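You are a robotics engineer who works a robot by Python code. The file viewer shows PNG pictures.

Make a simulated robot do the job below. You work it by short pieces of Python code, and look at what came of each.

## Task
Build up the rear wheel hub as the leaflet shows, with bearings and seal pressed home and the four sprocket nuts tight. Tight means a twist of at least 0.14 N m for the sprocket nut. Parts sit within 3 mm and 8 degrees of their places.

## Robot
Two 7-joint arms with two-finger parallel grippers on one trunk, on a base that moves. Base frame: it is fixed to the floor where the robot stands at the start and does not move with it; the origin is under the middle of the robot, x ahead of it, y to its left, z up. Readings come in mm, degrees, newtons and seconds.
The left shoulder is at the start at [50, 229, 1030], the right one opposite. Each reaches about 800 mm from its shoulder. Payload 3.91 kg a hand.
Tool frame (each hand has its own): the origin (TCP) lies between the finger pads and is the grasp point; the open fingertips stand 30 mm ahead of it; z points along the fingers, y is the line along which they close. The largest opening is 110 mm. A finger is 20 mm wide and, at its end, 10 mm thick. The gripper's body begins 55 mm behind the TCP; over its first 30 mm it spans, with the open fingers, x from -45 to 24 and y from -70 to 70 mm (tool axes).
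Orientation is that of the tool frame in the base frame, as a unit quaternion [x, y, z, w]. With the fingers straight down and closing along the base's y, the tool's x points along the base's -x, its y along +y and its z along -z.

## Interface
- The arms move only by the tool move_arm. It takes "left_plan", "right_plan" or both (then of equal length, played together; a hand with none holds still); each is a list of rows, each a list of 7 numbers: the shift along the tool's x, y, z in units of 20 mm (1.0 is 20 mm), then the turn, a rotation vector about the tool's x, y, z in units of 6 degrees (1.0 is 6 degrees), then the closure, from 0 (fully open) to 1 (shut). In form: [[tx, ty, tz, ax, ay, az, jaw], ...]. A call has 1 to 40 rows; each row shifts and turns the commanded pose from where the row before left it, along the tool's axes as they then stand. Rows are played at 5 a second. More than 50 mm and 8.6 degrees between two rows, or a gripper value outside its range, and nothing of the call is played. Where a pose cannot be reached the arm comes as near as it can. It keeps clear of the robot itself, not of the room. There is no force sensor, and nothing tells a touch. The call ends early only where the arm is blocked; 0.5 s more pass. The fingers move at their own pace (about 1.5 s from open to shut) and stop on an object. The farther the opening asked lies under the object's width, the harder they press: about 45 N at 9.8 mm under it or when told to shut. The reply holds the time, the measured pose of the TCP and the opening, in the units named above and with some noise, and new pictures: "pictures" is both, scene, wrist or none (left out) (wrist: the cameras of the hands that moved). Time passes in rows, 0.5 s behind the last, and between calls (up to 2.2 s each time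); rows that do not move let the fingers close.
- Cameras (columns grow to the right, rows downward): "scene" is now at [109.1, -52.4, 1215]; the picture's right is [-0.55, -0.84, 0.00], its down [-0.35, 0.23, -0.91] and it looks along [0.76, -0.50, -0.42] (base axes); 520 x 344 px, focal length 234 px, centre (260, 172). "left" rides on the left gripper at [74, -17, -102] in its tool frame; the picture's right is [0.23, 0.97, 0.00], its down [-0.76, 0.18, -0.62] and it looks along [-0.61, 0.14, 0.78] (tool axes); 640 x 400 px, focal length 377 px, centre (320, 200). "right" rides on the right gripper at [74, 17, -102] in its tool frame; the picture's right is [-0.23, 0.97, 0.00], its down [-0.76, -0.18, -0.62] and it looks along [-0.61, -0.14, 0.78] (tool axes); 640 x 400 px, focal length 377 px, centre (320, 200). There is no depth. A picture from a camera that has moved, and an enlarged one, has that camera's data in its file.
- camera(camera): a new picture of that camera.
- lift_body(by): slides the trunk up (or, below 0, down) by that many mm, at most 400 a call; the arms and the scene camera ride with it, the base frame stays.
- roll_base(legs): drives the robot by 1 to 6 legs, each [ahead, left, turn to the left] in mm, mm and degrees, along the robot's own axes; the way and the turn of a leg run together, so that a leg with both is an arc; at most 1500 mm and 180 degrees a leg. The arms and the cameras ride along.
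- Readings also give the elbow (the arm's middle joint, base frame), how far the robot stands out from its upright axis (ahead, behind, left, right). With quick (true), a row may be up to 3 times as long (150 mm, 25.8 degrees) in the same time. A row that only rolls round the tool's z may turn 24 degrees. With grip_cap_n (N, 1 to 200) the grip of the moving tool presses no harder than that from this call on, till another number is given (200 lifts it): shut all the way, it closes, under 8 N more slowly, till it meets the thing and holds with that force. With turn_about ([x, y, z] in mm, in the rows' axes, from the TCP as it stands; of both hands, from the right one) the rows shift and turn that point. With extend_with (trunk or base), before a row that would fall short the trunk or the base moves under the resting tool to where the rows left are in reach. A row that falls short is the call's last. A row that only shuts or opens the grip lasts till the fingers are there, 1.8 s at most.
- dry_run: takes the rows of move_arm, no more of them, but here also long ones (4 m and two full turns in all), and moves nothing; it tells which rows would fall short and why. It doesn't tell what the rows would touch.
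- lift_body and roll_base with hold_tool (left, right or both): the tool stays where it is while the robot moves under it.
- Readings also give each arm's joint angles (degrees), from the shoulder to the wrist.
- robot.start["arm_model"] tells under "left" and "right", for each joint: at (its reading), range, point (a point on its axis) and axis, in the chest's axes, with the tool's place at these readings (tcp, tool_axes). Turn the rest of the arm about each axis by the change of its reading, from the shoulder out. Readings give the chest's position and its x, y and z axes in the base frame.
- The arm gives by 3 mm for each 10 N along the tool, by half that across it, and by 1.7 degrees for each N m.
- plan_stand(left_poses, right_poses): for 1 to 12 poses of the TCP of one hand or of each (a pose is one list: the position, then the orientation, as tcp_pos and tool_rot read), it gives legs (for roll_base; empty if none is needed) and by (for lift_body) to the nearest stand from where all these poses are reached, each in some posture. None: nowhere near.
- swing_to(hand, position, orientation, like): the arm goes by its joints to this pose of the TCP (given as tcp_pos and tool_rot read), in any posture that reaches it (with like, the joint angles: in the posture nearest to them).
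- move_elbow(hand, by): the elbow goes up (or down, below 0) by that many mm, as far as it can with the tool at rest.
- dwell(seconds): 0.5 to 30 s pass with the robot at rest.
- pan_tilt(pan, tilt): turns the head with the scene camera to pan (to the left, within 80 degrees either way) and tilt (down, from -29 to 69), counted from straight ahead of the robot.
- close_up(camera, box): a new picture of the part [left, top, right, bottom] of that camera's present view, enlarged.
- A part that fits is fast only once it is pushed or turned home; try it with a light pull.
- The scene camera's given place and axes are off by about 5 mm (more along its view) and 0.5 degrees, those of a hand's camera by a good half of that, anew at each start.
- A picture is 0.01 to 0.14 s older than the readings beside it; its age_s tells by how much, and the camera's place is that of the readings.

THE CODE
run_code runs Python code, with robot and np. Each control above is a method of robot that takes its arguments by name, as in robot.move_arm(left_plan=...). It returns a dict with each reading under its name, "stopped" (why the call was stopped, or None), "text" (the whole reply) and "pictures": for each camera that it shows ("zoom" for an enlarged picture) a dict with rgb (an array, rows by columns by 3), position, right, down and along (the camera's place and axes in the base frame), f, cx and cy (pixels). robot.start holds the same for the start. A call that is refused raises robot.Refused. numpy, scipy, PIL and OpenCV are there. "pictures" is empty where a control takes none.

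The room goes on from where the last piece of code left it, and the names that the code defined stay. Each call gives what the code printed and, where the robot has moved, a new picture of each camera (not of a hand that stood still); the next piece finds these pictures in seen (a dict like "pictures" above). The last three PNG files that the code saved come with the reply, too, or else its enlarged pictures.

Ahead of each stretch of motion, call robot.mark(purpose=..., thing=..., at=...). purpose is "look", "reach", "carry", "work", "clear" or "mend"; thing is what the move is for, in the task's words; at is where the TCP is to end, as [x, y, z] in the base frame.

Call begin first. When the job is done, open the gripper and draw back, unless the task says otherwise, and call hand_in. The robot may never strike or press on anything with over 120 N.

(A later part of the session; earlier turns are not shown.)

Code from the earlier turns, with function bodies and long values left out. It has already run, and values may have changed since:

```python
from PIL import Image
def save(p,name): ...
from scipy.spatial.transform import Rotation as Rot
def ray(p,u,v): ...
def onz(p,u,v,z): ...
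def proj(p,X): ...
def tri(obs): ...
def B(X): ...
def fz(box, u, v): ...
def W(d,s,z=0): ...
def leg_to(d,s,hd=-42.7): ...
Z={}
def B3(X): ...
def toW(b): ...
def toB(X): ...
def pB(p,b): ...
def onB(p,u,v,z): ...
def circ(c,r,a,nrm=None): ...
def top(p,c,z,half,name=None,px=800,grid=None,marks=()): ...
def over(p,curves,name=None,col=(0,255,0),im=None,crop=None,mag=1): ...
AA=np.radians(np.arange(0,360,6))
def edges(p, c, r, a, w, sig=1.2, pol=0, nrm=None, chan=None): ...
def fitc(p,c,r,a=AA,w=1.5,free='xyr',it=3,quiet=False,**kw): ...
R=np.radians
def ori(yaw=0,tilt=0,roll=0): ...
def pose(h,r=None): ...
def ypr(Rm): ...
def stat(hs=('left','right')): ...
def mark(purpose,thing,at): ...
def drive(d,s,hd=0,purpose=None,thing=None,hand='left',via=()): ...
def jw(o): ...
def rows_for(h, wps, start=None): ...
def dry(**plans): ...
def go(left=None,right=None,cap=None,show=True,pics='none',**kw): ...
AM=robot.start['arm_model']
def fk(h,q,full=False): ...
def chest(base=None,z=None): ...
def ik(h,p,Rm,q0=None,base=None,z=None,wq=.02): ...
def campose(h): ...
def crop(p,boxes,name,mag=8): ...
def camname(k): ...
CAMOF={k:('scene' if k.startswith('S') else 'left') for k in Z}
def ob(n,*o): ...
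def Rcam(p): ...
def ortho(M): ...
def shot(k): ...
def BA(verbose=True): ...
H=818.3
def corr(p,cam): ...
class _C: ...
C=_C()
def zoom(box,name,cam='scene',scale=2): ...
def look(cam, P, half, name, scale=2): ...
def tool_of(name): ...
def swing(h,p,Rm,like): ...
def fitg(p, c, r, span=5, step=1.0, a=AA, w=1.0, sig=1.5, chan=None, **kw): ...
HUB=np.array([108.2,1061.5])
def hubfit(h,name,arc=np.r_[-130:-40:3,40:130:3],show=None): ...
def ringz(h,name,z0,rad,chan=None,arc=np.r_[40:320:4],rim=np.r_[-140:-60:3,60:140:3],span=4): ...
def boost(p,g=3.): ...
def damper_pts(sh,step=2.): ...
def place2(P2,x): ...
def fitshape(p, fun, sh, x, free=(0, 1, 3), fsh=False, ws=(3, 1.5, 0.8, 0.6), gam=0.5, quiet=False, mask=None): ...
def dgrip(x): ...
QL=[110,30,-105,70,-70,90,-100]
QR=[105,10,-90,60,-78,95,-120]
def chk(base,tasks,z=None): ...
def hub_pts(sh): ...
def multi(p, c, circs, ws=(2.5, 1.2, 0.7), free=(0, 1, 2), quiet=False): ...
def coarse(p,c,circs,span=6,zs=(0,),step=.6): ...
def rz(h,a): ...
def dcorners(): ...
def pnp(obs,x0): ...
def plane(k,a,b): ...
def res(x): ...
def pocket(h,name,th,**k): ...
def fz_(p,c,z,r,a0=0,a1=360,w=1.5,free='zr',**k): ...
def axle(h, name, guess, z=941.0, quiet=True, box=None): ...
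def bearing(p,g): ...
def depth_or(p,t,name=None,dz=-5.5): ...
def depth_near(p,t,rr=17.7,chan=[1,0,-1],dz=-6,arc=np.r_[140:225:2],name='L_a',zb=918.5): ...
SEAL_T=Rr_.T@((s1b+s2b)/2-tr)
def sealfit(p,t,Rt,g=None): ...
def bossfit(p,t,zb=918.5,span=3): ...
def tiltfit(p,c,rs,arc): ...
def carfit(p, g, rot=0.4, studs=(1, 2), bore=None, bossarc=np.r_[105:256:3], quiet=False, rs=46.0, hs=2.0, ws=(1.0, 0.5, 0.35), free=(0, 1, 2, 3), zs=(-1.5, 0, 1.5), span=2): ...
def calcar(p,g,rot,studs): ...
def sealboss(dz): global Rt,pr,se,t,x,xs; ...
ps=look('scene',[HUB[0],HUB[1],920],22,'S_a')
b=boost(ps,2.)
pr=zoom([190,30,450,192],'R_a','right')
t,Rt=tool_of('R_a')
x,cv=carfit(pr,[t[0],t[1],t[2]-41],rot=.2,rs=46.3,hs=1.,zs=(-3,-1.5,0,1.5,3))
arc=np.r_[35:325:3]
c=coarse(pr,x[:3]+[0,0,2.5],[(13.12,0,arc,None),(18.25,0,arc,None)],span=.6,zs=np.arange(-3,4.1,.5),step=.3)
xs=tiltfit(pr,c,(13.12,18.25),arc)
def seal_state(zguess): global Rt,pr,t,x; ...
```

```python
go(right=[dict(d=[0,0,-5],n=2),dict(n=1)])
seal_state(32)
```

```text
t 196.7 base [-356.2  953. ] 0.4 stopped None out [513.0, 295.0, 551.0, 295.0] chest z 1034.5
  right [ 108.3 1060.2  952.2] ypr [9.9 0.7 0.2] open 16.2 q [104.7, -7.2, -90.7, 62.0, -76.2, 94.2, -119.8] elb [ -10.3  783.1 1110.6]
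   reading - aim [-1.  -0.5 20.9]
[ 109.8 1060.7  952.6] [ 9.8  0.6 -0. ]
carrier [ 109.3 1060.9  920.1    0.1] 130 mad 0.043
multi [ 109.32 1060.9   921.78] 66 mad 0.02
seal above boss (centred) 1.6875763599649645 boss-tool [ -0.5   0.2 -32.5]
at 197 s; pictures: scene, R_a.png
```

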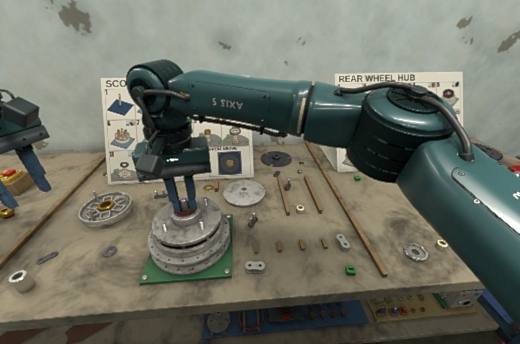

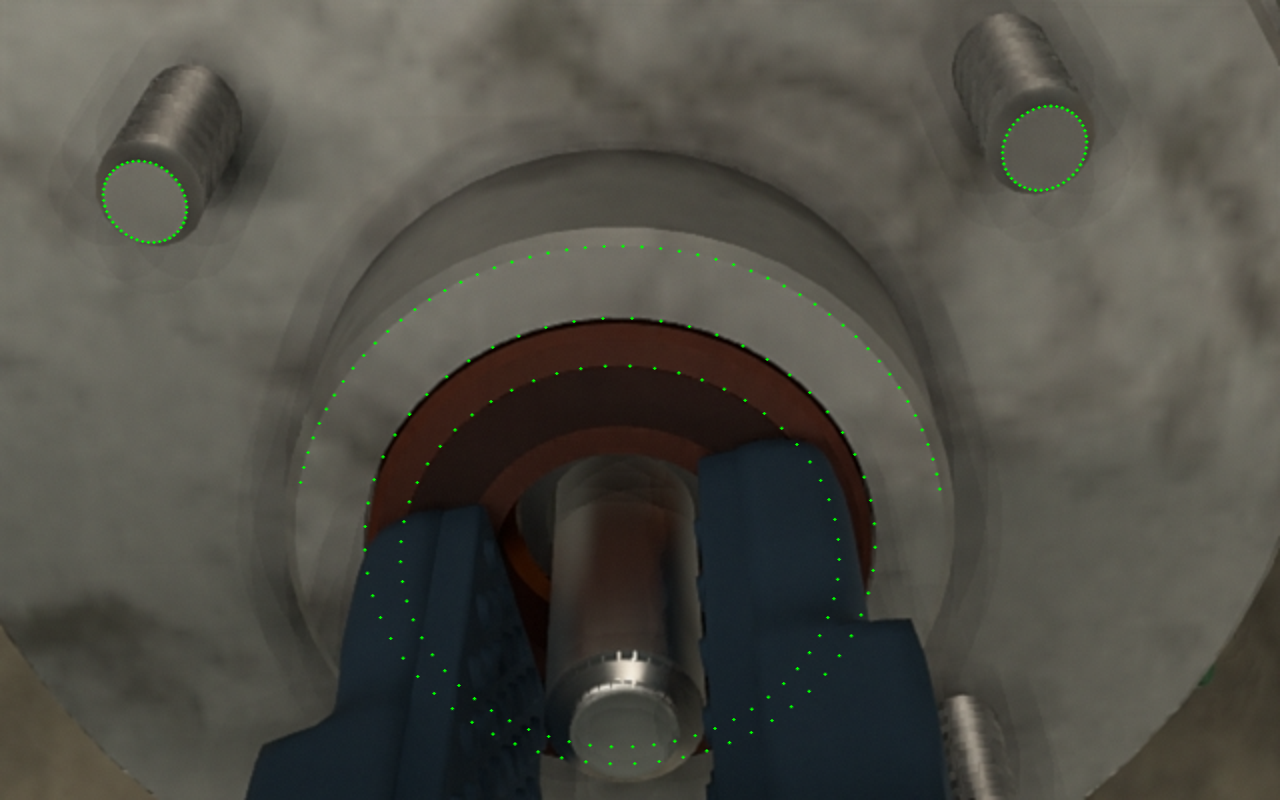

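```python
mark('clear','seal',[HUB[0],HUB[1],995])
go(right=[dict(d=[0,0,24],n=2),dict(d=[0,0,40],n=2)])
pr=zoom([190,0,450,162],'R_sealdone','right')
ps=C['S_spr']; pq=C['R_spr']
Hs=H+6
pts_s={'c':(511,344),'h1':(334,274),'h2':(582,286),'h3':(702,414),'h4':(433,401),'l1':(431,248),'l2':(710,351),'l3':(599,445),'l4':(313,331)}
for k,v in pts_s.items(): print(k,onB(ps,*v,Hs))
pts_r={'h3':(349,258),'h4':(790,246),'l3':(514,170),'l2':(339,402),'l4':(991,384)}
for k,v in pts_r.items():
    X,e=tri([(ps,*pts_s[k]),(pq,*v)]); print(k,onB(pq,*v,Hs),toB(X),e)
```

```text
t 198.1 base [-356.2  953. ] 0.4 stopped None out [514.0, 295.0, 551.0, 295.0] chest z 1034.3
  right [ 108.5 1059.3  996.7] ypr [ 9.8 -0.   0. ] open 16.6 q [108.7, -8.7, -87.9, 57.3, -73.8, 99.2, -121.7] elb [ -20.2  793.3 1130.7]
   reading - aim [-0.8 -1.4  1.4]
c [460.9 104.7 824.3]
h1 [494.7 136.8 824.3]
h2 [494.2  72.5 824.3]
h3 [430.   71.5 824.3]
h4 [430.  136.4 824.3]
l1 [512.2 104.6 824.3]
l2 [462.1  54.6 824.3]
l3 [412.8 103.8 824.3]
l4 [462.9 153.8 824.3]
h3 [428.8  74.2 824.3] [430.7  71.7 823.2] [array([-3.4,  2.2]), array([-6.9,  3.6])]
h4 [428.9 138.3 824.3] [429.  137.6 824.6] [array([-2.8,  1.3]), array([-5.4,  2.1])]
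l3 [411.5 106.1 824.3] [412.3 104.8 824.1] [array([-3.2,  1.7]), array([-6.3,  2.8])]
l2 [460.7  57.1 824.3] [462.9  54.6 823.2] [array([-2.9,  2.1]), array([-6. ,  3.5])]
l4 [460.6 156.  824.3] [457.8 157.2 826.8] [array([-3.1,  1.2]), array([-5.8,  2. ])]
at 198 s; pictures: scene, right, R_sealdone.png
```

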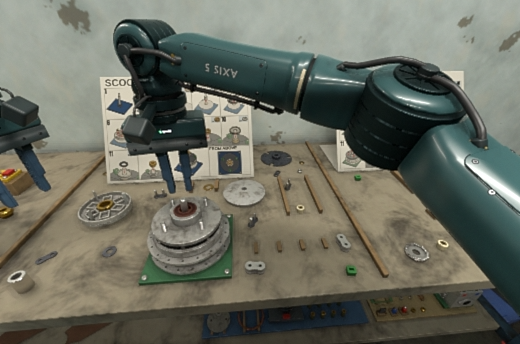

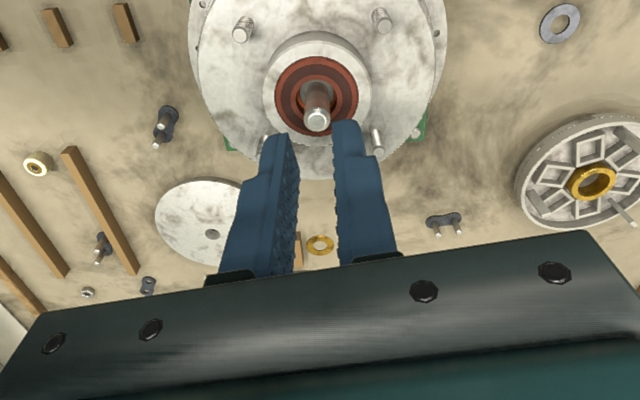

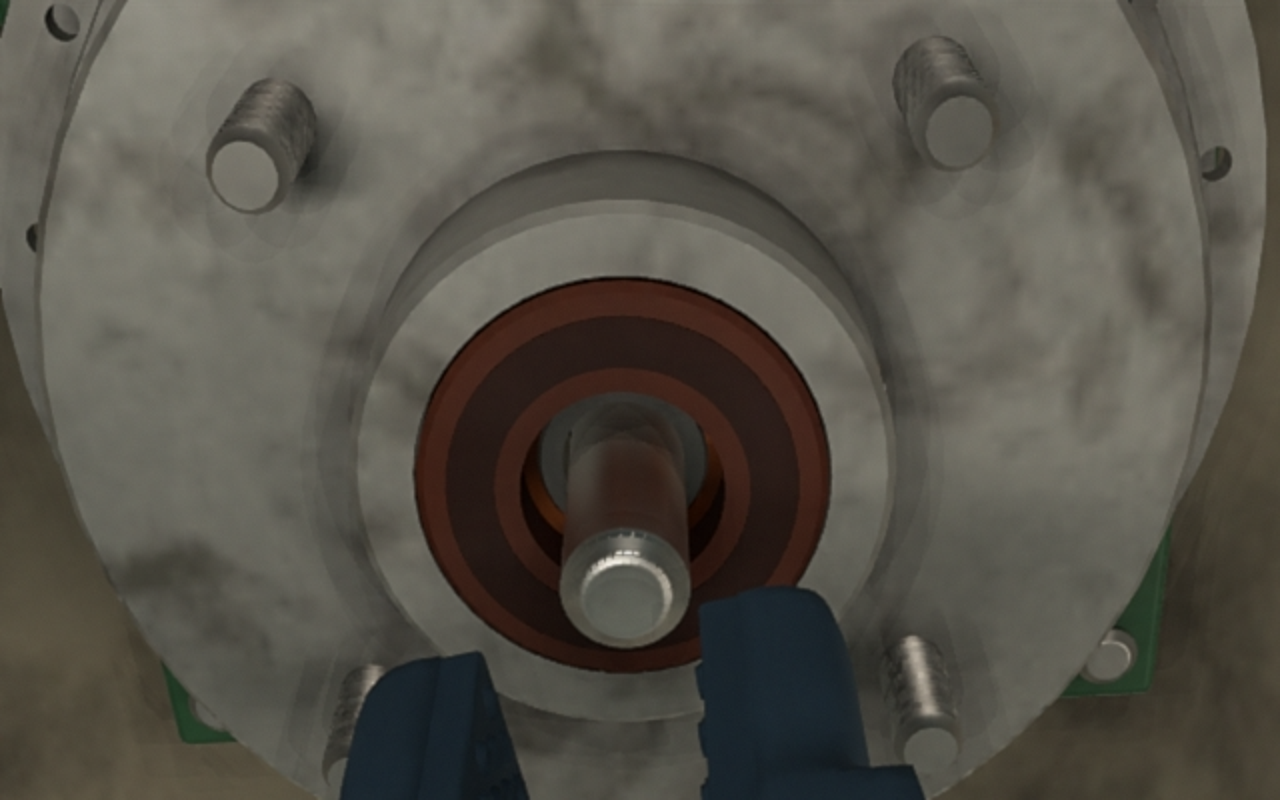

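```python
p=C['R_sealdone']; t,Rt=tool_of('R_sealdone')
arc=np.r_[35:325:3]; c=coarse(p,[t[0],t[1],921],[(13.12,0,arc,None),(18.25,0,arc,None)],span=2,zs=(-1.5,0,1.5),step=.3); c=multi(p,c,[(13.12,0,arc,None),(18.25,0,arc,None)],ws=(.6,.3))
ir,rr=fitc(p,c-[0,0,8.3],8.9,a=R(np.r_[50:100:3,255:300:3]),free='zr',w=.8,chan=[1,0,-1]); print('bearing top below seal top',c[2]-ir[2])
ib,_=fitc(p,c-[0,0,8],10.5,a=R(np.r_[40:70:2,280:305:2]),free='z',w=.6,chan=[1,1,0]); print('seal bottom',c[2]-ib[2])
SPR=np.array([462,104.4]); W1=np.array([133,259.6])
for base in [(-337,220,33),(-337,200,36),(-337,180,38),(-337,230,45)]:
    chk(base,[('spr','right',[413,104.4,851],-90),('spr hi','right',[413,104.4,900],-90),('w1','left',[133,259.6,850],45),('w1 hi','left',[133,259.6,900],45),('n2','left',[55,260,850],45)])
for base in [(-337,930,35),(-337,930,45),(-340,960,20)]:
    chk(base,[('spr','right',[58.5,1061,952],-90),('spr hi','right',[58.5,1061,1000],-90),('w1','left',[75,1028.5,940],45),('w1b','left',[75,1093.5,940],-45),('w3','right',[426,752,850],-45),('n4','right',[372,770,850],-45)])
```

```text
multi [ 108.84 1061.5   919.15] 188 mad 0.03
circle [ 108.84 1061.5   910.15] dia 18.18 n 32 mad 0.03
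bearing top below seal top 9.007256373653604
circle [ 108.84 1061.5   911.53] dia 21.00 n 28 mad 0.03
seal bottom 7.629223860237516
base (-337, 220, 33)
   spr right [ 94.  48. -98.  41. -85.  89. -64.] err 0.0
   spr hi right [100.  47. -98.  39. -85.  95. -65.] err 0.0
   w1 left [ 92. -23. -90.  55. -89.  86. -90.] err 16.0
   w1 hi left [ 99. -23. -90.  54. -81.  88. -91.] err 16.9
   n2 left [ 102.  -18. -100.   75.  -75.   80.  -78.] err 0.0
base (-337, 200, 36)
   spr right [ 95.  52. -98.  45. -85.  89. -61.] err 0.0
   spr hi right [100.  51. -98.  44. -86.  95. -62.] err 0.0
   w1 left [ 92. -23. -90.  55. -89.  86. -93.] err 19.4
   w1 hi left [ 99. -23. -90.  55. -81.  87. -93.] err 20.2
   n2 left [ 102.  -18. -100.   74.  -75.   80.  -81.] err 0.0
base (-337, 180, 38)
   spr right [ 95.  54. -98.  47. -85.  89. -59.] err 0.0
   spr hi right [100.  53. -98.  46. -86.  95. -59.] err 0.0
   w1 left [ 91. -23. -90.  55. -89.  86. -95.] err 19.2
   w1 hi left [ 99. -23. -90.  54. -81.  87. -96.] err 20.1
   n2 left [ 102.  -17. -100.   74.  -75.   80.  -84.] err 0.0
base (-337, 230, 45)
   spr right [ 98.  73. -99.  58. -87.  90. -60.] err 0.0
   spr hi right [103.  72. -97.  57. -90.  97. -61.] err 0.0
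   w1 left [ 90. -23. -90.  67. -91.  73. -90.] err 68.4
   w1 hi left [100. -23. -90.  66. -81.  73. -90.] err 68.6
   n2 left [ 92. -23. -90.  76. -89.  82. -81.] err 30.9
base (-337, 930, 35)
   spr right [110.  37. -93. 110. -72.  93.  18.] err 0.0
   spr hi right [115.  36. -91. 106. -66.  98.  16.] err 0.0
   w1 left [110. -13. -95.  69. -68.  88. -89.] err 0.0
   w1b left [  95.   -4.  -78.   78.  -90.  102. -172.] err 21.4
   w3 right [  94.   55.  -98.   37.  -85.   89. -118.] err 0.0
   n4 right [  97.   67.  -99.   65.  -86.   89. -102.] err 0.0
base (-337, 930, 45)
   spr right [112.  51. -93. 119. -71.  95.  24.] err 0.0
   spr hi right [117.  49. -91. 115. -65. 100.  22.] err 0.0
   w1 left [108. -23. -90.  62. -72.  89. -95.] err 9.7
   w1b left [  98.  -14.  -80.   73.  -90.   97. -172.] err 40.9
   w3 right [  97.   75.  -99.   51.  -87.   90. -114.] err 0.0
   n4 right [  98.   85.  -98.   73.  -90.   91. -101.] err 0.0
base (-340, 960, 20)
   spr right [108.  23. -91. 101. -72.  93.   8.] err 0.0
   spr hi right [113.  22. -89.  97. -67.  97.   6.] err 0.0
   w1 left [111.   1. -97.  82. -68.  87. -76.] err 0.0
   w1b left [ 111.   11.  -98.   88.  -69.   87. -170.] err 0.0
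   w3 right [  91.   25.  -94.    8.  -86.   86. -132.] err 19.8
   n4 right [  94.   39.  -97.   40.  -84.   89. -114.] err 0.0
at 198 s; pictures: none, as the robot has not moved
```

```python
p=C['R_hold']; t,Rt=tool_of('R_hold'); az=10.3-13
c=multi(p,t+Rt@SEAL_T,[(13.12,0,np.r_[0:360:3],None),(18.25,0,np.r_[30:330:3],None)],ws=(.6,.3))
ci,ri=fitc(p,c,10.5,a=R(az+np.r_[-75:76:3,130:231:3]),free='zr',w=.5); print('top face below ring',c[2]-ci[2])
cb_,_=fitc(p,ci-[0,0,7.5],ri,a=R(az+np.r_[-60:61:3]),free='z',w=.8); print('inner thickness',ci[2]-cb_[2])
cb2_,rb2=fitc(p,cb_,ri,a=R(az+np.r_[-72:73:3]),free='zr',w=.3); print('inner thickness, free r',ci[2]-cb2_[2])
cf,rf=fitc(p,ci,20.2,a=R(az+np.r_[-70:-25:3,25:70:3,150:210:3]),free='r',w=.6)
cc,rc=fitc(p,ci-[0,0,.9],21.05,a=R(az+np.r_[100:260:3]),free='zr',w=.5)
co,ro=fitc(p,ci-[0,0,7.5],rc,a=R(az+np.r_[125:236:3]),free='z',w=.8); print('outer thickness',ci[2]-co[2])
over(p,[circ(ci,ri,AA),circ(cb_,ri,AA),circ(cc,rc,AA),circ(co,ro,AA)],'o1',im=np.asarray(boost(p,2)['rgb'] if isinstance(boost(p,2),dict) else boost(p,2)).astype(np.uint8).copy())
p=C['R_sealdone']; t,Rt=tool_of('R_sealdone')
x,cv=carfit(p,[t[0],t[1],918],rot=.2,rs=46.3,hs=1.,zs=(-3,-1.5,0,1.5,3),bossarc=np.r_[60:300:3])
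arc=np.r_[35:325:3]; c=multi(p,[108.84,1061.5,919.15],[(13.12,0,arc,None),(18.25,0,arc,None)],ws=(.6,.3)); oo=toB(p['position'])
print('seal-boss',c-x[:3],'centred',c[2]-x[2]+(c[0]-x[0])*(oo[2]-c[2])/(c[0]-oo[0]))
ps=look('scene',[HUB[0],HUB[1],920],22,'S_a'); b=boost(ps,2.); Image.fromarray(np.asarray(b['rgb'] if isinstance(b,dict) else b).astype(np.uint8)).save('S_a.png')
```

```text
multi [171.28 397.72 989.9 ] 220 mad 0.04
circle [171.28 397.72 989.76] dia 21.26 n 85 mad 0.02
top face below ring 0.1343070656693044
circle [171.28 397.72 981.68] dia 21.26 n 41 mad 0.02
inner thickness 8.078032308157617
circle [171.28 397.72 981.56] dia 21.39 n 49 mad 0.02
inner thickness, free r 8.197783968922295
circle [171.28 397.72 989.76] dia 40.99 n 40 mad 0.11
circle [171.28 397.72 989.19] dia 42.72 n 51 mad 0.03
circle [171.28 397.72 982.74] dia 42.72 n 37 mad 0.02
outer thickness 7.0185480401710265
carrier [ 108.2 1061.6  919.4    0.2] 161 mad 0.048
multi [ 108.84 1061.49  919.15] 188 mad 0.03
seal-boss [ 0.7 -0.1 -0.2] centred 1.3346640890215484
at 198 s; pictures: o1.png, S_a.png
```

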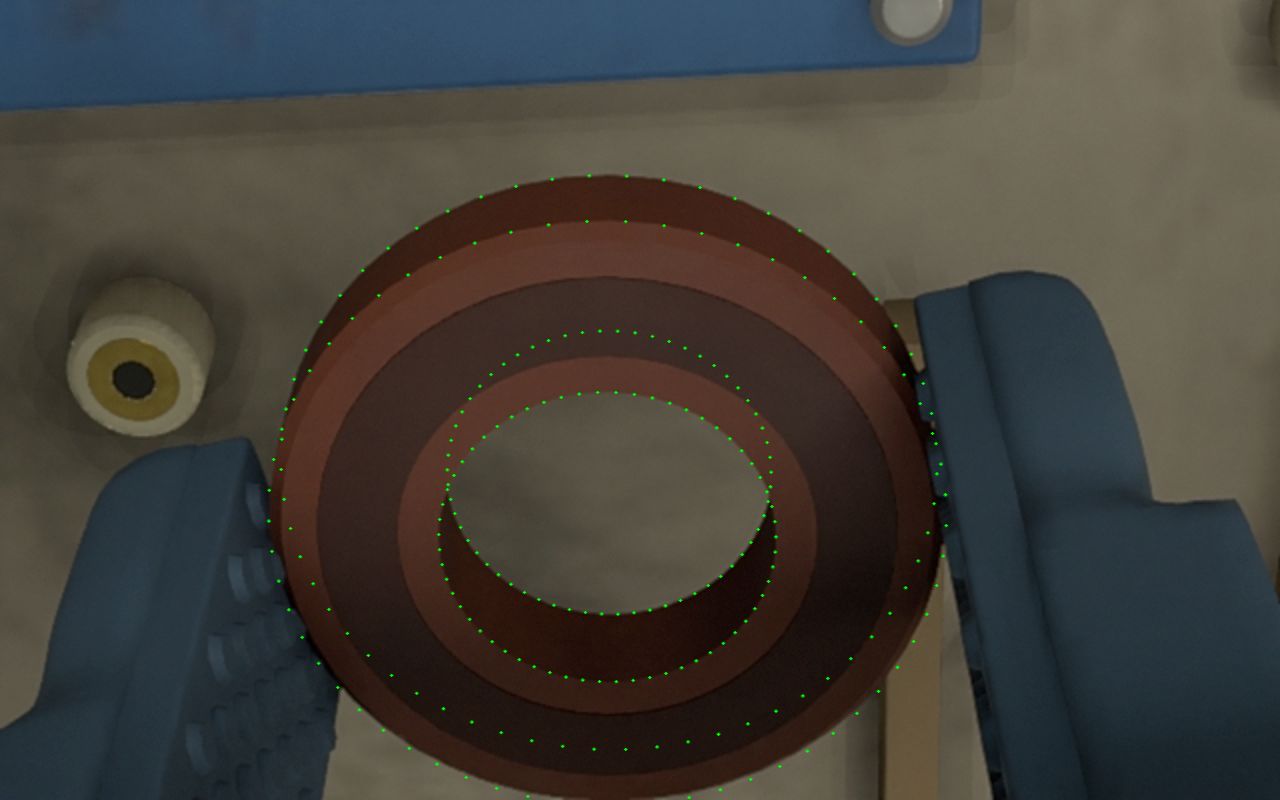

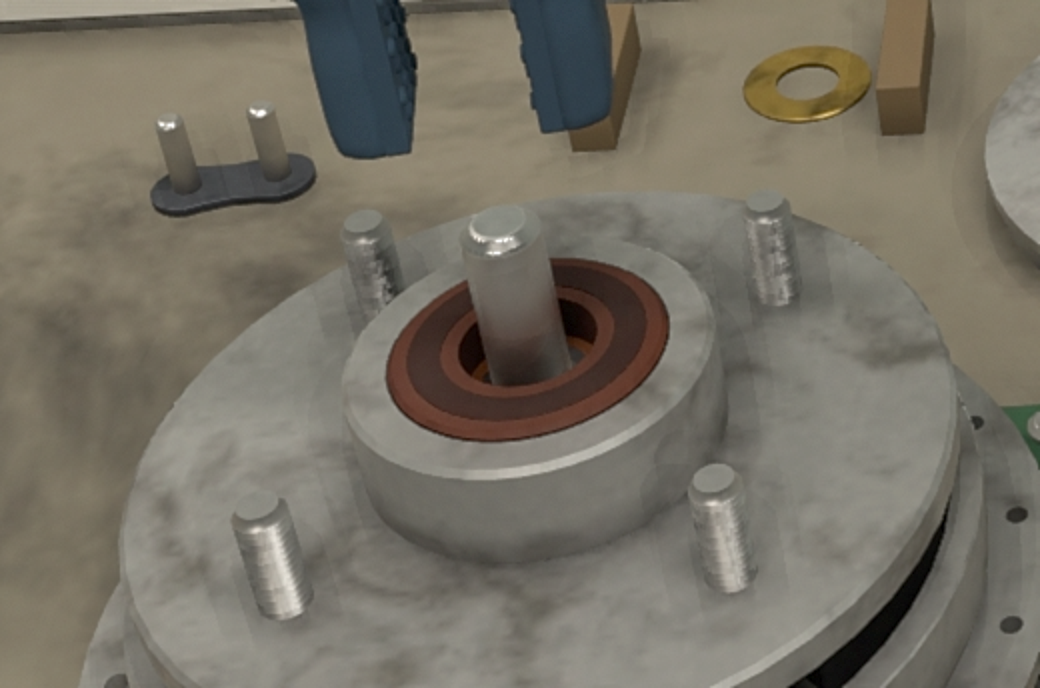

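```python
def iks(h,P,yaw,base):
    q0=np.array(QL if h=='left' else QR,float)
    sh=np.array(base[:2])+Rot.from_euler('z',base[2],degrees=True).apply([50,229 if h=='left' else -229,0])[:2]
    az=np.degrees(np.arctan2(P[1]-sh[1],P[0]-sh[0]))
    q0[6]=np.clip((-131+yaw-az) if h=='left' else (-150+az-yaw),-170,170)
    q,e,el=ik(h,P,ori(yaw),q0,base=base); return q,e,np.linalg.norm(np.array(P[:2])-sh)
for s_ in (110,130,150,170):
    for hd in (28,31,34,37):
        b=(-337,s_,hd); q1,e1,d1=iks('right',[413,104.4,851],-90,b); q2,e2,d2=iks('left',[133,259.6,850],45,b)
        print(b,'R dist %.0f e %.1f q4 %.0f'%(d1,e1,q1[3]),'| L dist %.0f e %.1f q2 %.0f q4 %.0f'%(d2,e2,q2[1],q2[3]))
print(AM['left']['range'],AM['right']['range'])
```

```text
(-337, 110, 28) R dist 623 e 7.8 q4 8 | L dist 539 e 0.0 q2 -6 q4 64
(-337, 110, 31) R dist 612 e 0.5 q4 9 | L dist 550 e 0.0 q2 -10 q4 59
(-337, 110, 34) R dist 601 e 0.0 q4 28 | L dist 561 e 0.0 q2 -15 q4 54
(-337, 110, 37) R dist 591 e 0.0 q4 37 | L dist 571 e 0.0 q2 -20 q4 49
(-337, 130, 28) R dist 618 e 4.3 q4 8 | L dist 542 e 0.0 q2 -8 q4 63
(-337, 130, 31) R dist 607 e 0.0 q4 21 | L dist 553 e 0.0 q2 -13 q4 58
(-337, 130, 34) R dist 596 e 0.0 q4 33 | L dist 564 e 0.0 q2 -18 q4 53
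(-337, 130, 37) R dist 586 e 0.0 q4 40 | L dist 574 e 0.0 q2 -23 q4 48
(-337, 150, 28) R dist 613 e 1.2 q4 8 | L dist 546 e 0.0 q2 -11 q4 61
(-337, 150, 31) R dist 602 e 0.0 q4 27 | L dist 557 e 0.0 q2 -16 q4 56
(-337, 150, 34) R dist 592 e 0.0 q4 36 | L dist 567 e 0.0 q2 -21 q4 51
(-337, 150, 37) R dist 582 e 0.0 q4 43 | L dist 577 e 4.1 q2 -23 q4 49
(-337, 170, 28) R dist 609 e 0.1 q4 18 | L dist 550 e 0.0 q2 -14 q4 59
(-337, 170, 31) R dist 598 e 0.0 q4 31 | L dist 561 e 0.0 q2 -19 q4 54
(-337, 170, 34) R dist 588 e 0.0 q4 39 | L dist 571 e 0.1 q2 -23 q4 49
(-337, 170, 37) R dist 579 e 0.0 q4 45 | L dist 581 e 11.4 q2 -23 q4 52
[[-66.0, 170.0], [-23.0, 147.0], [-147.0, 147.0], [2.0, 144.0], [-164.0, 164.0], [-115.0, 115.0], [-172.0, 172.0]] [[-66.0, 170.0], [-23.0, 147.0], [-147.0, 147.0], [2.0, 144.0], [-164.0, 164.0], [-115.0, 115.0], [-172.0, 172.0]]
at 198 s; pictures: none, as the robot has not moved
```

```python
cands=[]
for k,p in Z.items():
    pts=np.array([[-340,230,0],[-340,0,0],[-100,100,0],[-600,100,0],[-340,-60,400],[-340,-60,800]],float)
    w=np.array([toW(q) for q in pts]); dep=(w-p['position'])@p['along']; uv=pB(p,pts); Hh,Ww=p['rgb'].shape[:2]
    ok=(dep>0)&(uv[:,0]>0)&(uv[:,0]<Ww)&(uv[:,1]>0)&(uv[:,1]<Hh)
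    if ok.any(): print(k,CAMOF.get(k),toB(p['position']).round(0),ok.astype(int))
p=robot.start['pictures']['scene']; print(toB(p['position']))
```

```text
Lh36 left [ 183. 1034. 1034.] [1 1 1 1 0 0]
Lh37 left [ 179. 1035. 1032.] [1 1 1 1 0 0]
Lh38 left [ 179. 1035. 1027.] [1 1 1 1 0 0]
Lh39 left [ 179. 1035. 1016.] [1 1 1 1 0 0]
[-538.6   11.5 1215. ]
at 198 s; pictures: none, as the robot has not moved
```

```python
p=robot.start['pictures']['scene']; over(p,[circ([-338,230,0],295,AA),circ([-338,230,818],295,AA)],'o1',mag=2)
p=Z['Lh36']; over(p,[circ([-338,230,0],295,AA)],'o2')
print(toB([0,0,0]))
```

```text
[-654.3  -24.     0. ]
at 198 s; pictures: o1.png, o2.png
```

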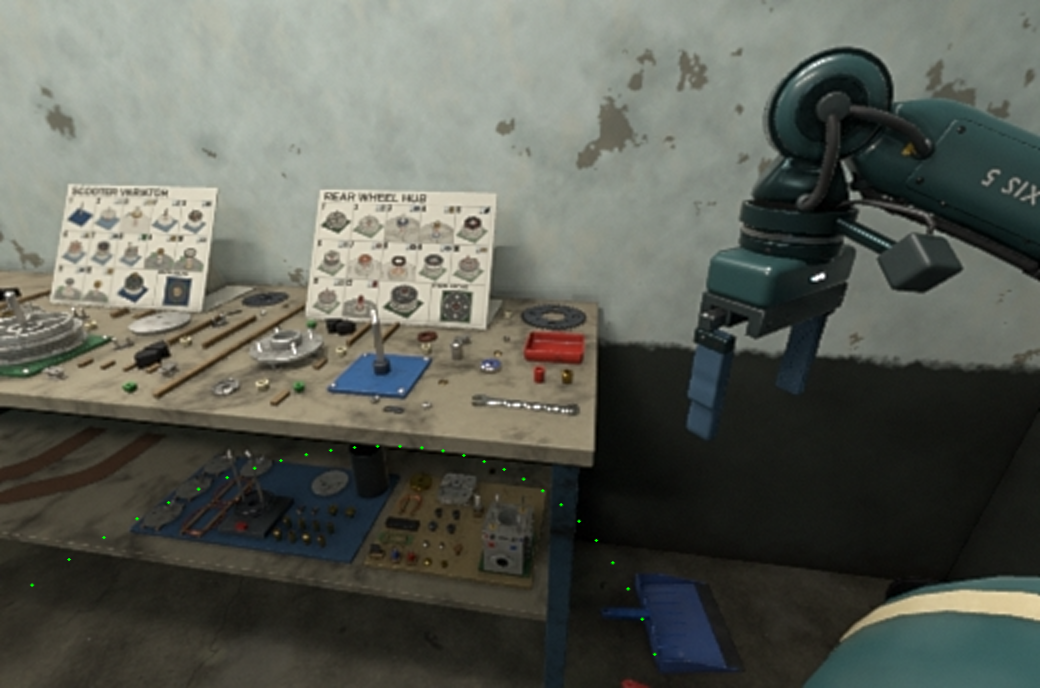

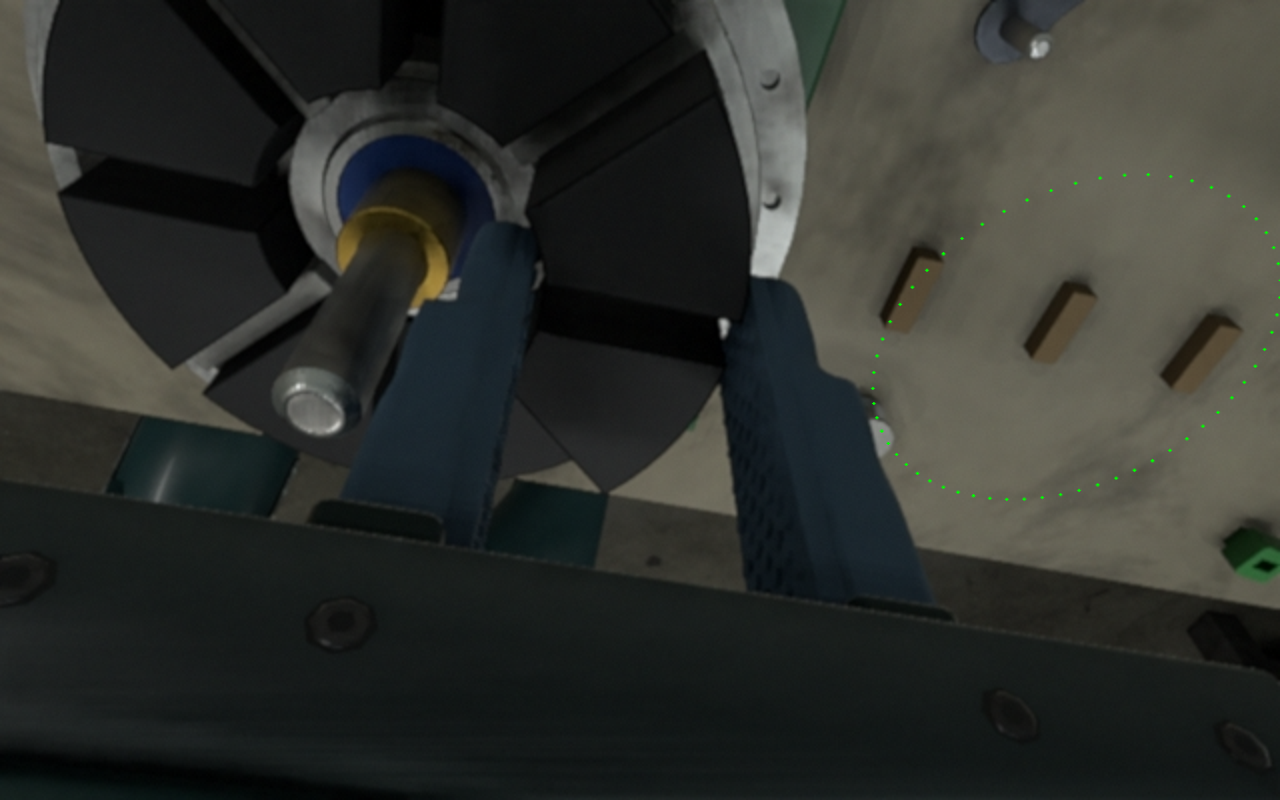

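```python
drive(-342,235,15,'reach','washer','left')
ps=look('scene',[133,259.6,819],60,'S_w1')
```

```text
t 204.4 base [-341.6  255.6] 15.6 stopped None out [514.0, 295.0, 551.0, 295.0] chest z 1034.1
  left [  -0.5  695.3 1009.9] ypr [75.1 -0.1 -0.2] open 34.3 q [116.3, 60.1, -95.0, 94.6, -75.1, 106.3, -84.1] elb [-275.   779.7 1109.1]
  right [ 77.6 481.  996. ] ypr [24.8  0.  -0.1] open 16.6 q [108.7, -8.8, -87.9, 57.3, -73.8, 99.1, -121.7] elb [  23.1  190.3 1134.4]
at 204 s; pictures: scene, right, left, S_w1.png
```

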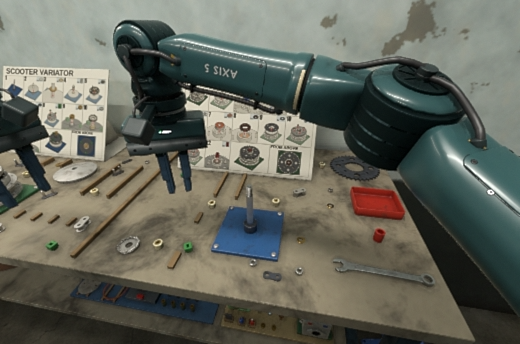

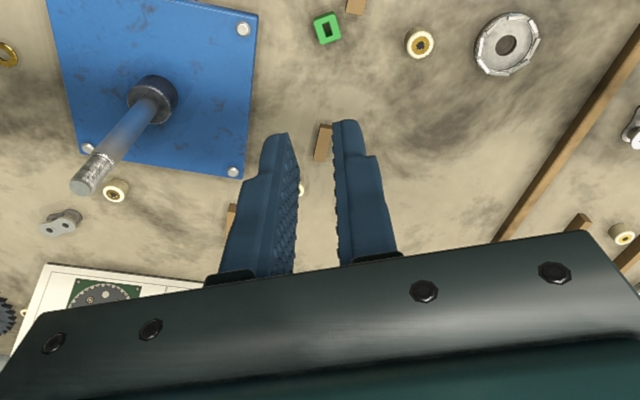

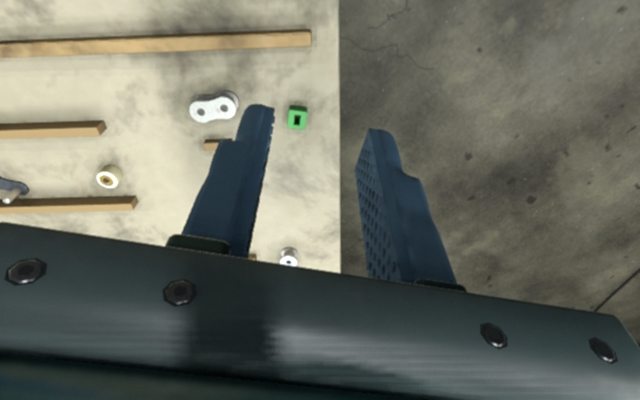

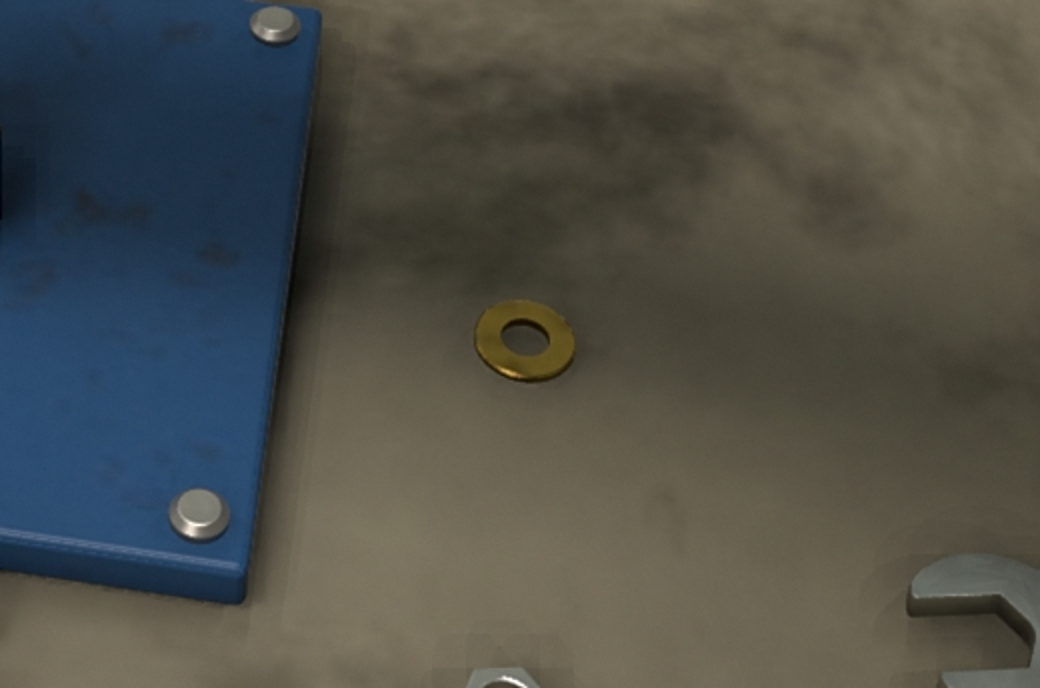

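```python
wc,wr=fitg(ps,[133,259.6,820],4.3,span=4,free='xyr',w=.8); wo,wro=fitc(ps,wc,8.8,free='xyr',w=.8)
mark('reach','washer',[wc[0],wc[1],849])
Rw=[dict(p=[95,390,1012],R=ori(20),n=2),dict(p=[170,-40,1015],R=ori(-60),o=62,n=11)]
Lw=[dict(p=[10,660,1008],n=2),dict(p=[108,305,990],R=ori(48),o=30,n=9),dict(p=[wc[0],wc[1],930],R=ori(45),n=2),dict(p=[wc[0],wc[1],868],n=2)]
dry(left=Lw,right=Rw)
```

```text
circle [133.66 258.78 820.  ] dia 8.64 n 60 mad 0.04
circle [133.44 259.02 820.  ] dia 17.76 n 56 mad 0.09
15 rows: every row is in reach
at 204 s; pictures: scene
```

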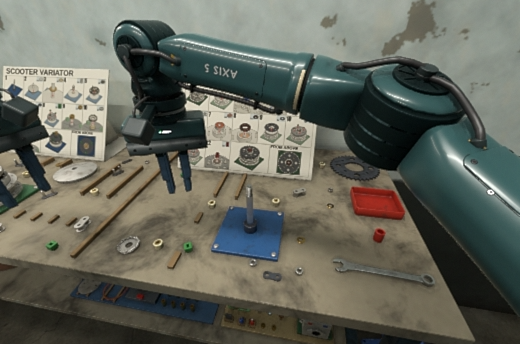

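```python
go(left=Lw,right=Rw)
pl=zoom([235,70,395,170],'L_a','left'); t,Rt=tool_of('L_a'); print(t,ypr(Rt))
def washer(p,g,span=4,ri=4.3,ro=8.85,quiet=False):
    A=np.r_[0:360:6]; c=coarse(p,g,[(ri,0,A,None),(ro,0,A,None)],span=span,step=.4)
    a,ra=fitc(p,c,ri,free='xyr',w=.5,quiet=quiet); b,rb=fitc(p,a,ro,free='xyr',w=.6,quiet=quiet); return a,ra,b,rb
a,ra,b,rb=washer(pl,[wc[0],wc[1],820])
print(a-t); over(pl,[circ(a,ra,AA[::2]),circ(b,rb,AA[::2])],'o1')
```

```text
t 207.9 base [-341.6  255.8] 15.6 stopped None out [512.0, 295.0, 295.0, 574.0] chest z 1035.2
  left [136.6 256.9 865.9] ypr [45.3  0.1  0.2] open 30.3 q [97.9, -11.1, -97.8, 60.9, -78.7, 85.9, -79.1] elb [ -49.   494.2 1072.3]
  right [ 172.4  -40.7 1014.7] ypr [-59.8   0.1   0.1] open 62.3 q [117.4, 71.2, -93.7, 93.2, -79.5, 111.7, -80.9] elb [ -55.7 -200.9 1089.2]
   reading - aim [ 3.  -1.9 -2.1]
   reading - aim [ 2.4 -0.7 -0.3]
[135.4 256.7 865. ] [45.2  0.1  0.2]
circle [132.28 259.99 820.  ] dia 8.77 n 60 mad 0.01
circle [132.29 260.   820.  ] dia 17.29 n 54 mad 0.01
[ -3.1   3.3 -45. ]
at 208 s; pictures: scene, right, left, L_a.png, o1.png
```

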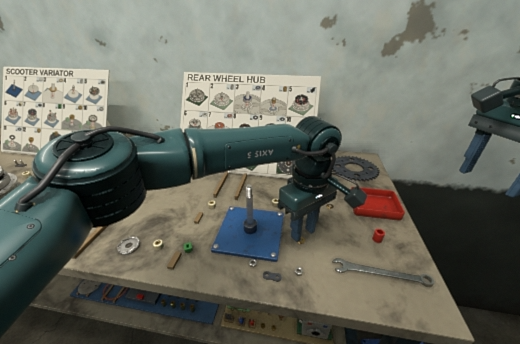

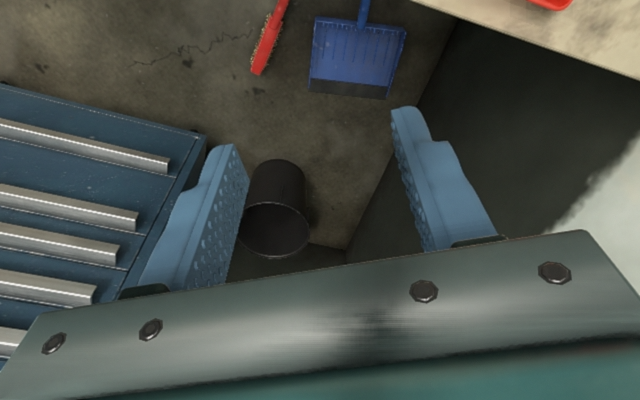

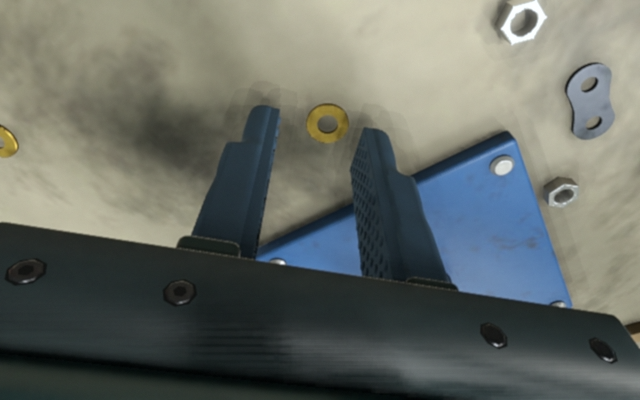

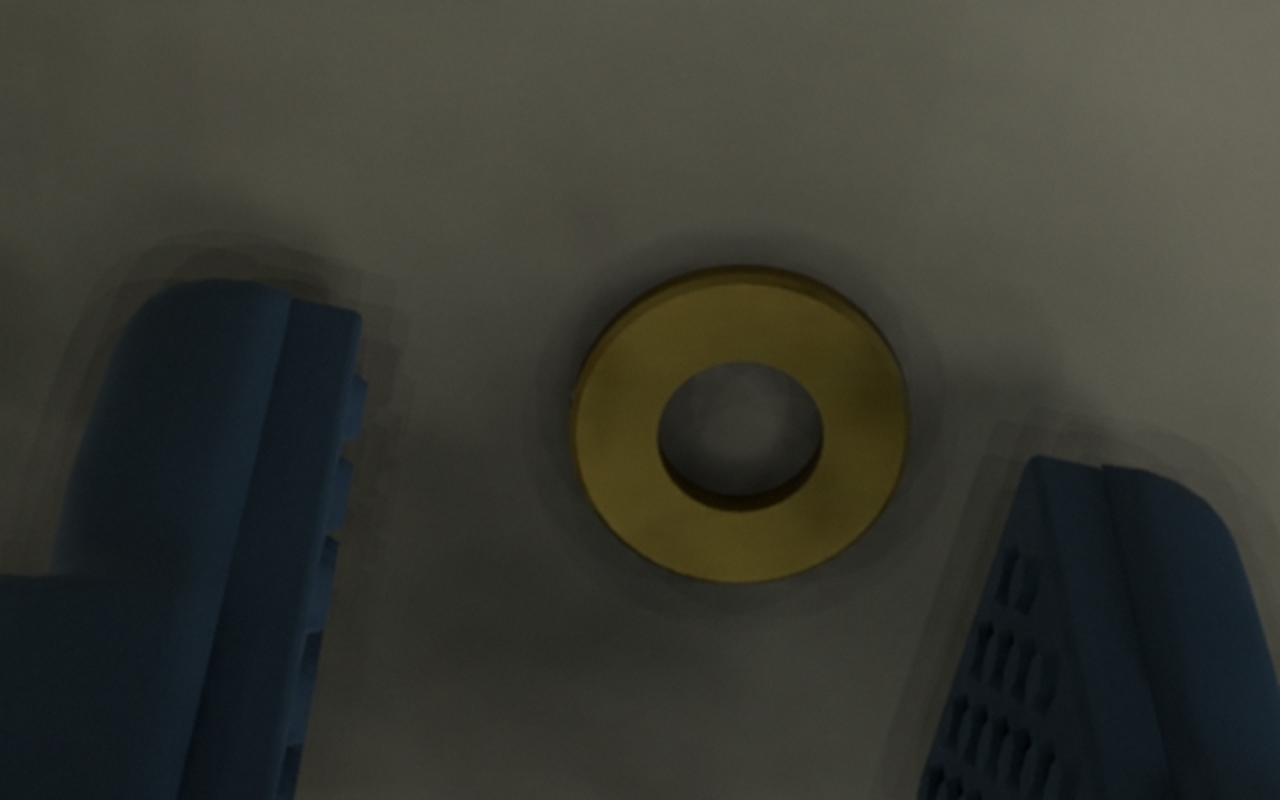

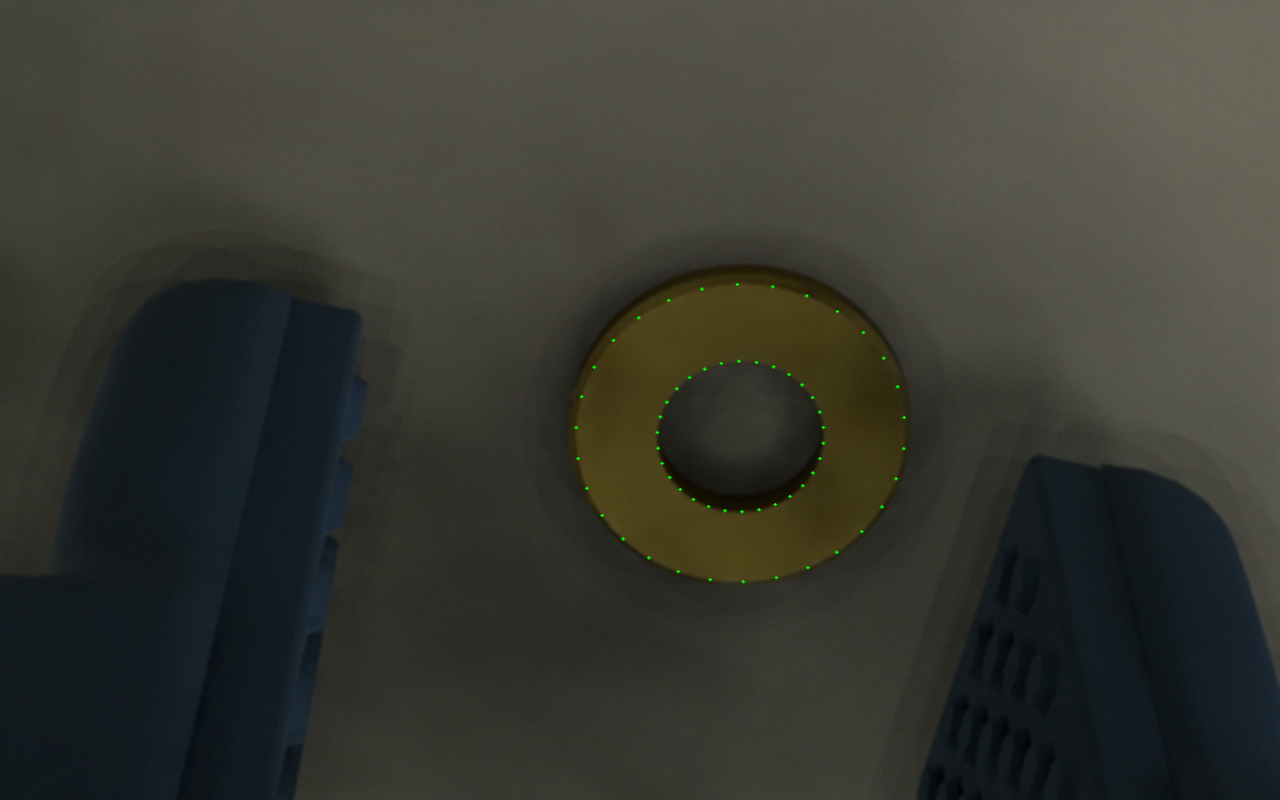

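```python
pr0=corr(seen['right'],'right'); print('cabinet corner',onB(pr0,205,135,60),onB(pr0,0,82,60))
go(left=[dict(d=[-3.1,3.3,-11],o=26,n=1),dict(d=[0,0,-6],n=2)])
pl=zoom([235,90,395,190],'L_a','left'); t,Rt=tool_of('L_a'); print(t,ypr(Rt))
def washerz(p,g,span=3,zs=(-1.5,0,1.5),arc=np.r_[0:360:5]):
    cs=[(4.39,0,arc,None),(8.65,0,arc,None)]
    return multi(p,coarse(p,g,cs,span=span,zs=zs,step=.3),cs,ws=(.4,.25))
c=washerz(pl,t-[0,0,29.5]); print('in tool',Rt.T@(c-t)); over(pl,[circ(c,4.39,AA[::2]),circ(c,8.65,AA[::2])],'L_a')
```

```text
cabinet corner [ -24.4 -625.1   60. ] [-606.4 -626.4   60. ]
t 208.7 base [-341.6  255.8] 15.6 stopped None out [509.0, 295.0, 295.0, 574.0] chest z 1035.2
  left [131.3 262.  851. ] ypr [45.2 -0.2 -0.1] open 26.4 q [96.5, -9.2, -98.6, 64.2, -79.7, 83.9, -77.8] elb [ -49.7  505.2 1066.7]
   reading - aim [ 0.8 -0.1  0. ]
[130.2 263.1 848.9] [45.3 -0.3 -0.2]
multi [132.33 260.76 818.83] 139 mad 0.01
in tool [-0.  -3.  30.1]
at 209 s; pictures: scene, left, L_a.png
```

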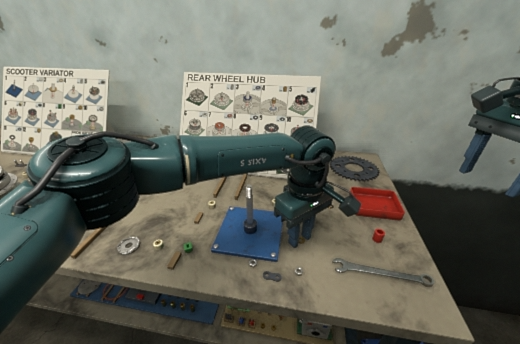

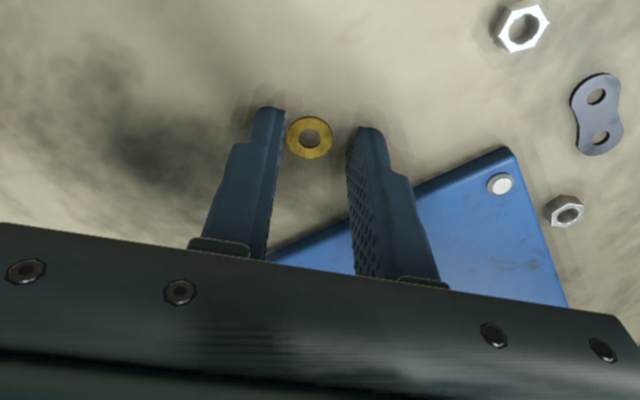

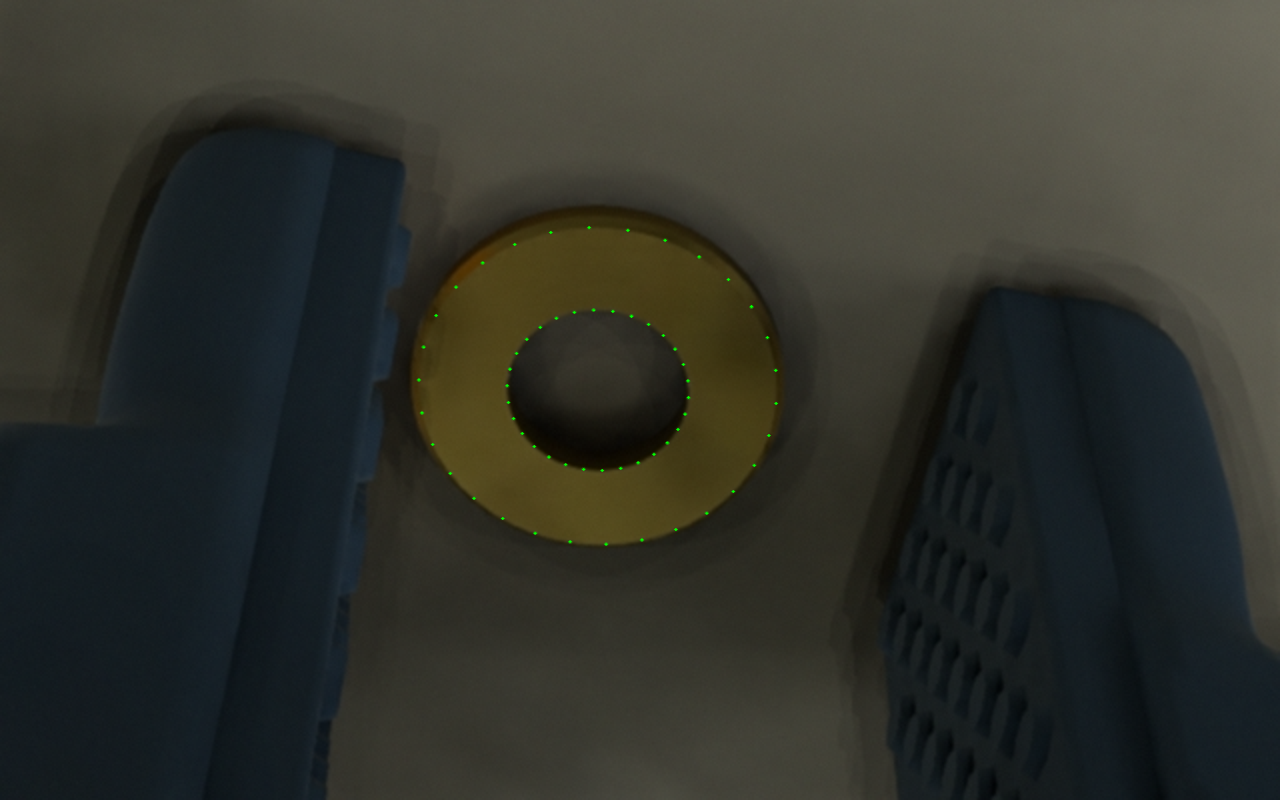

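```python
go(left=[dict(d=[1.6,-1.6,-1.2],n=1),dict(o=0,n=5)],cap=15)
pl=zoom([235,90,395,190],'L_a','left'); t,Rt=tool_of('L_a'); print(t,ypr(Rt))
c=washerz(pl,t-[0,0,29.5]); print('in tool',Rt.T@(c-t)); over(pl,[circ(c,4.39,AA[::2]),circ(c,8.65,AA[::2])],'L_a')
```

```text
t 210.8 base [-341.6  255.8] 15.6 stopped None out [510.0, 295.0, 295.0, 574.0] chest z 1035.2
  left [133.5 260.8 849.3] ypr [45. -0.  0.] open 17.3 q [96.5, -10.0, -98.7, 63.0, -79.7, 84.2, -78.5] elb [ -48.8  498.5 1066.6]
   reading - aim [ 1.4  0.3 -0.5]
[131.  261.9 849.1] [45.  -0.1  0. ]
multi [130.7  261.53 819.89] 131 mad 0.01
in tool [ 0.4 -0.  29.2]
at 211 s; pictures: scene, left, L_a.png
```

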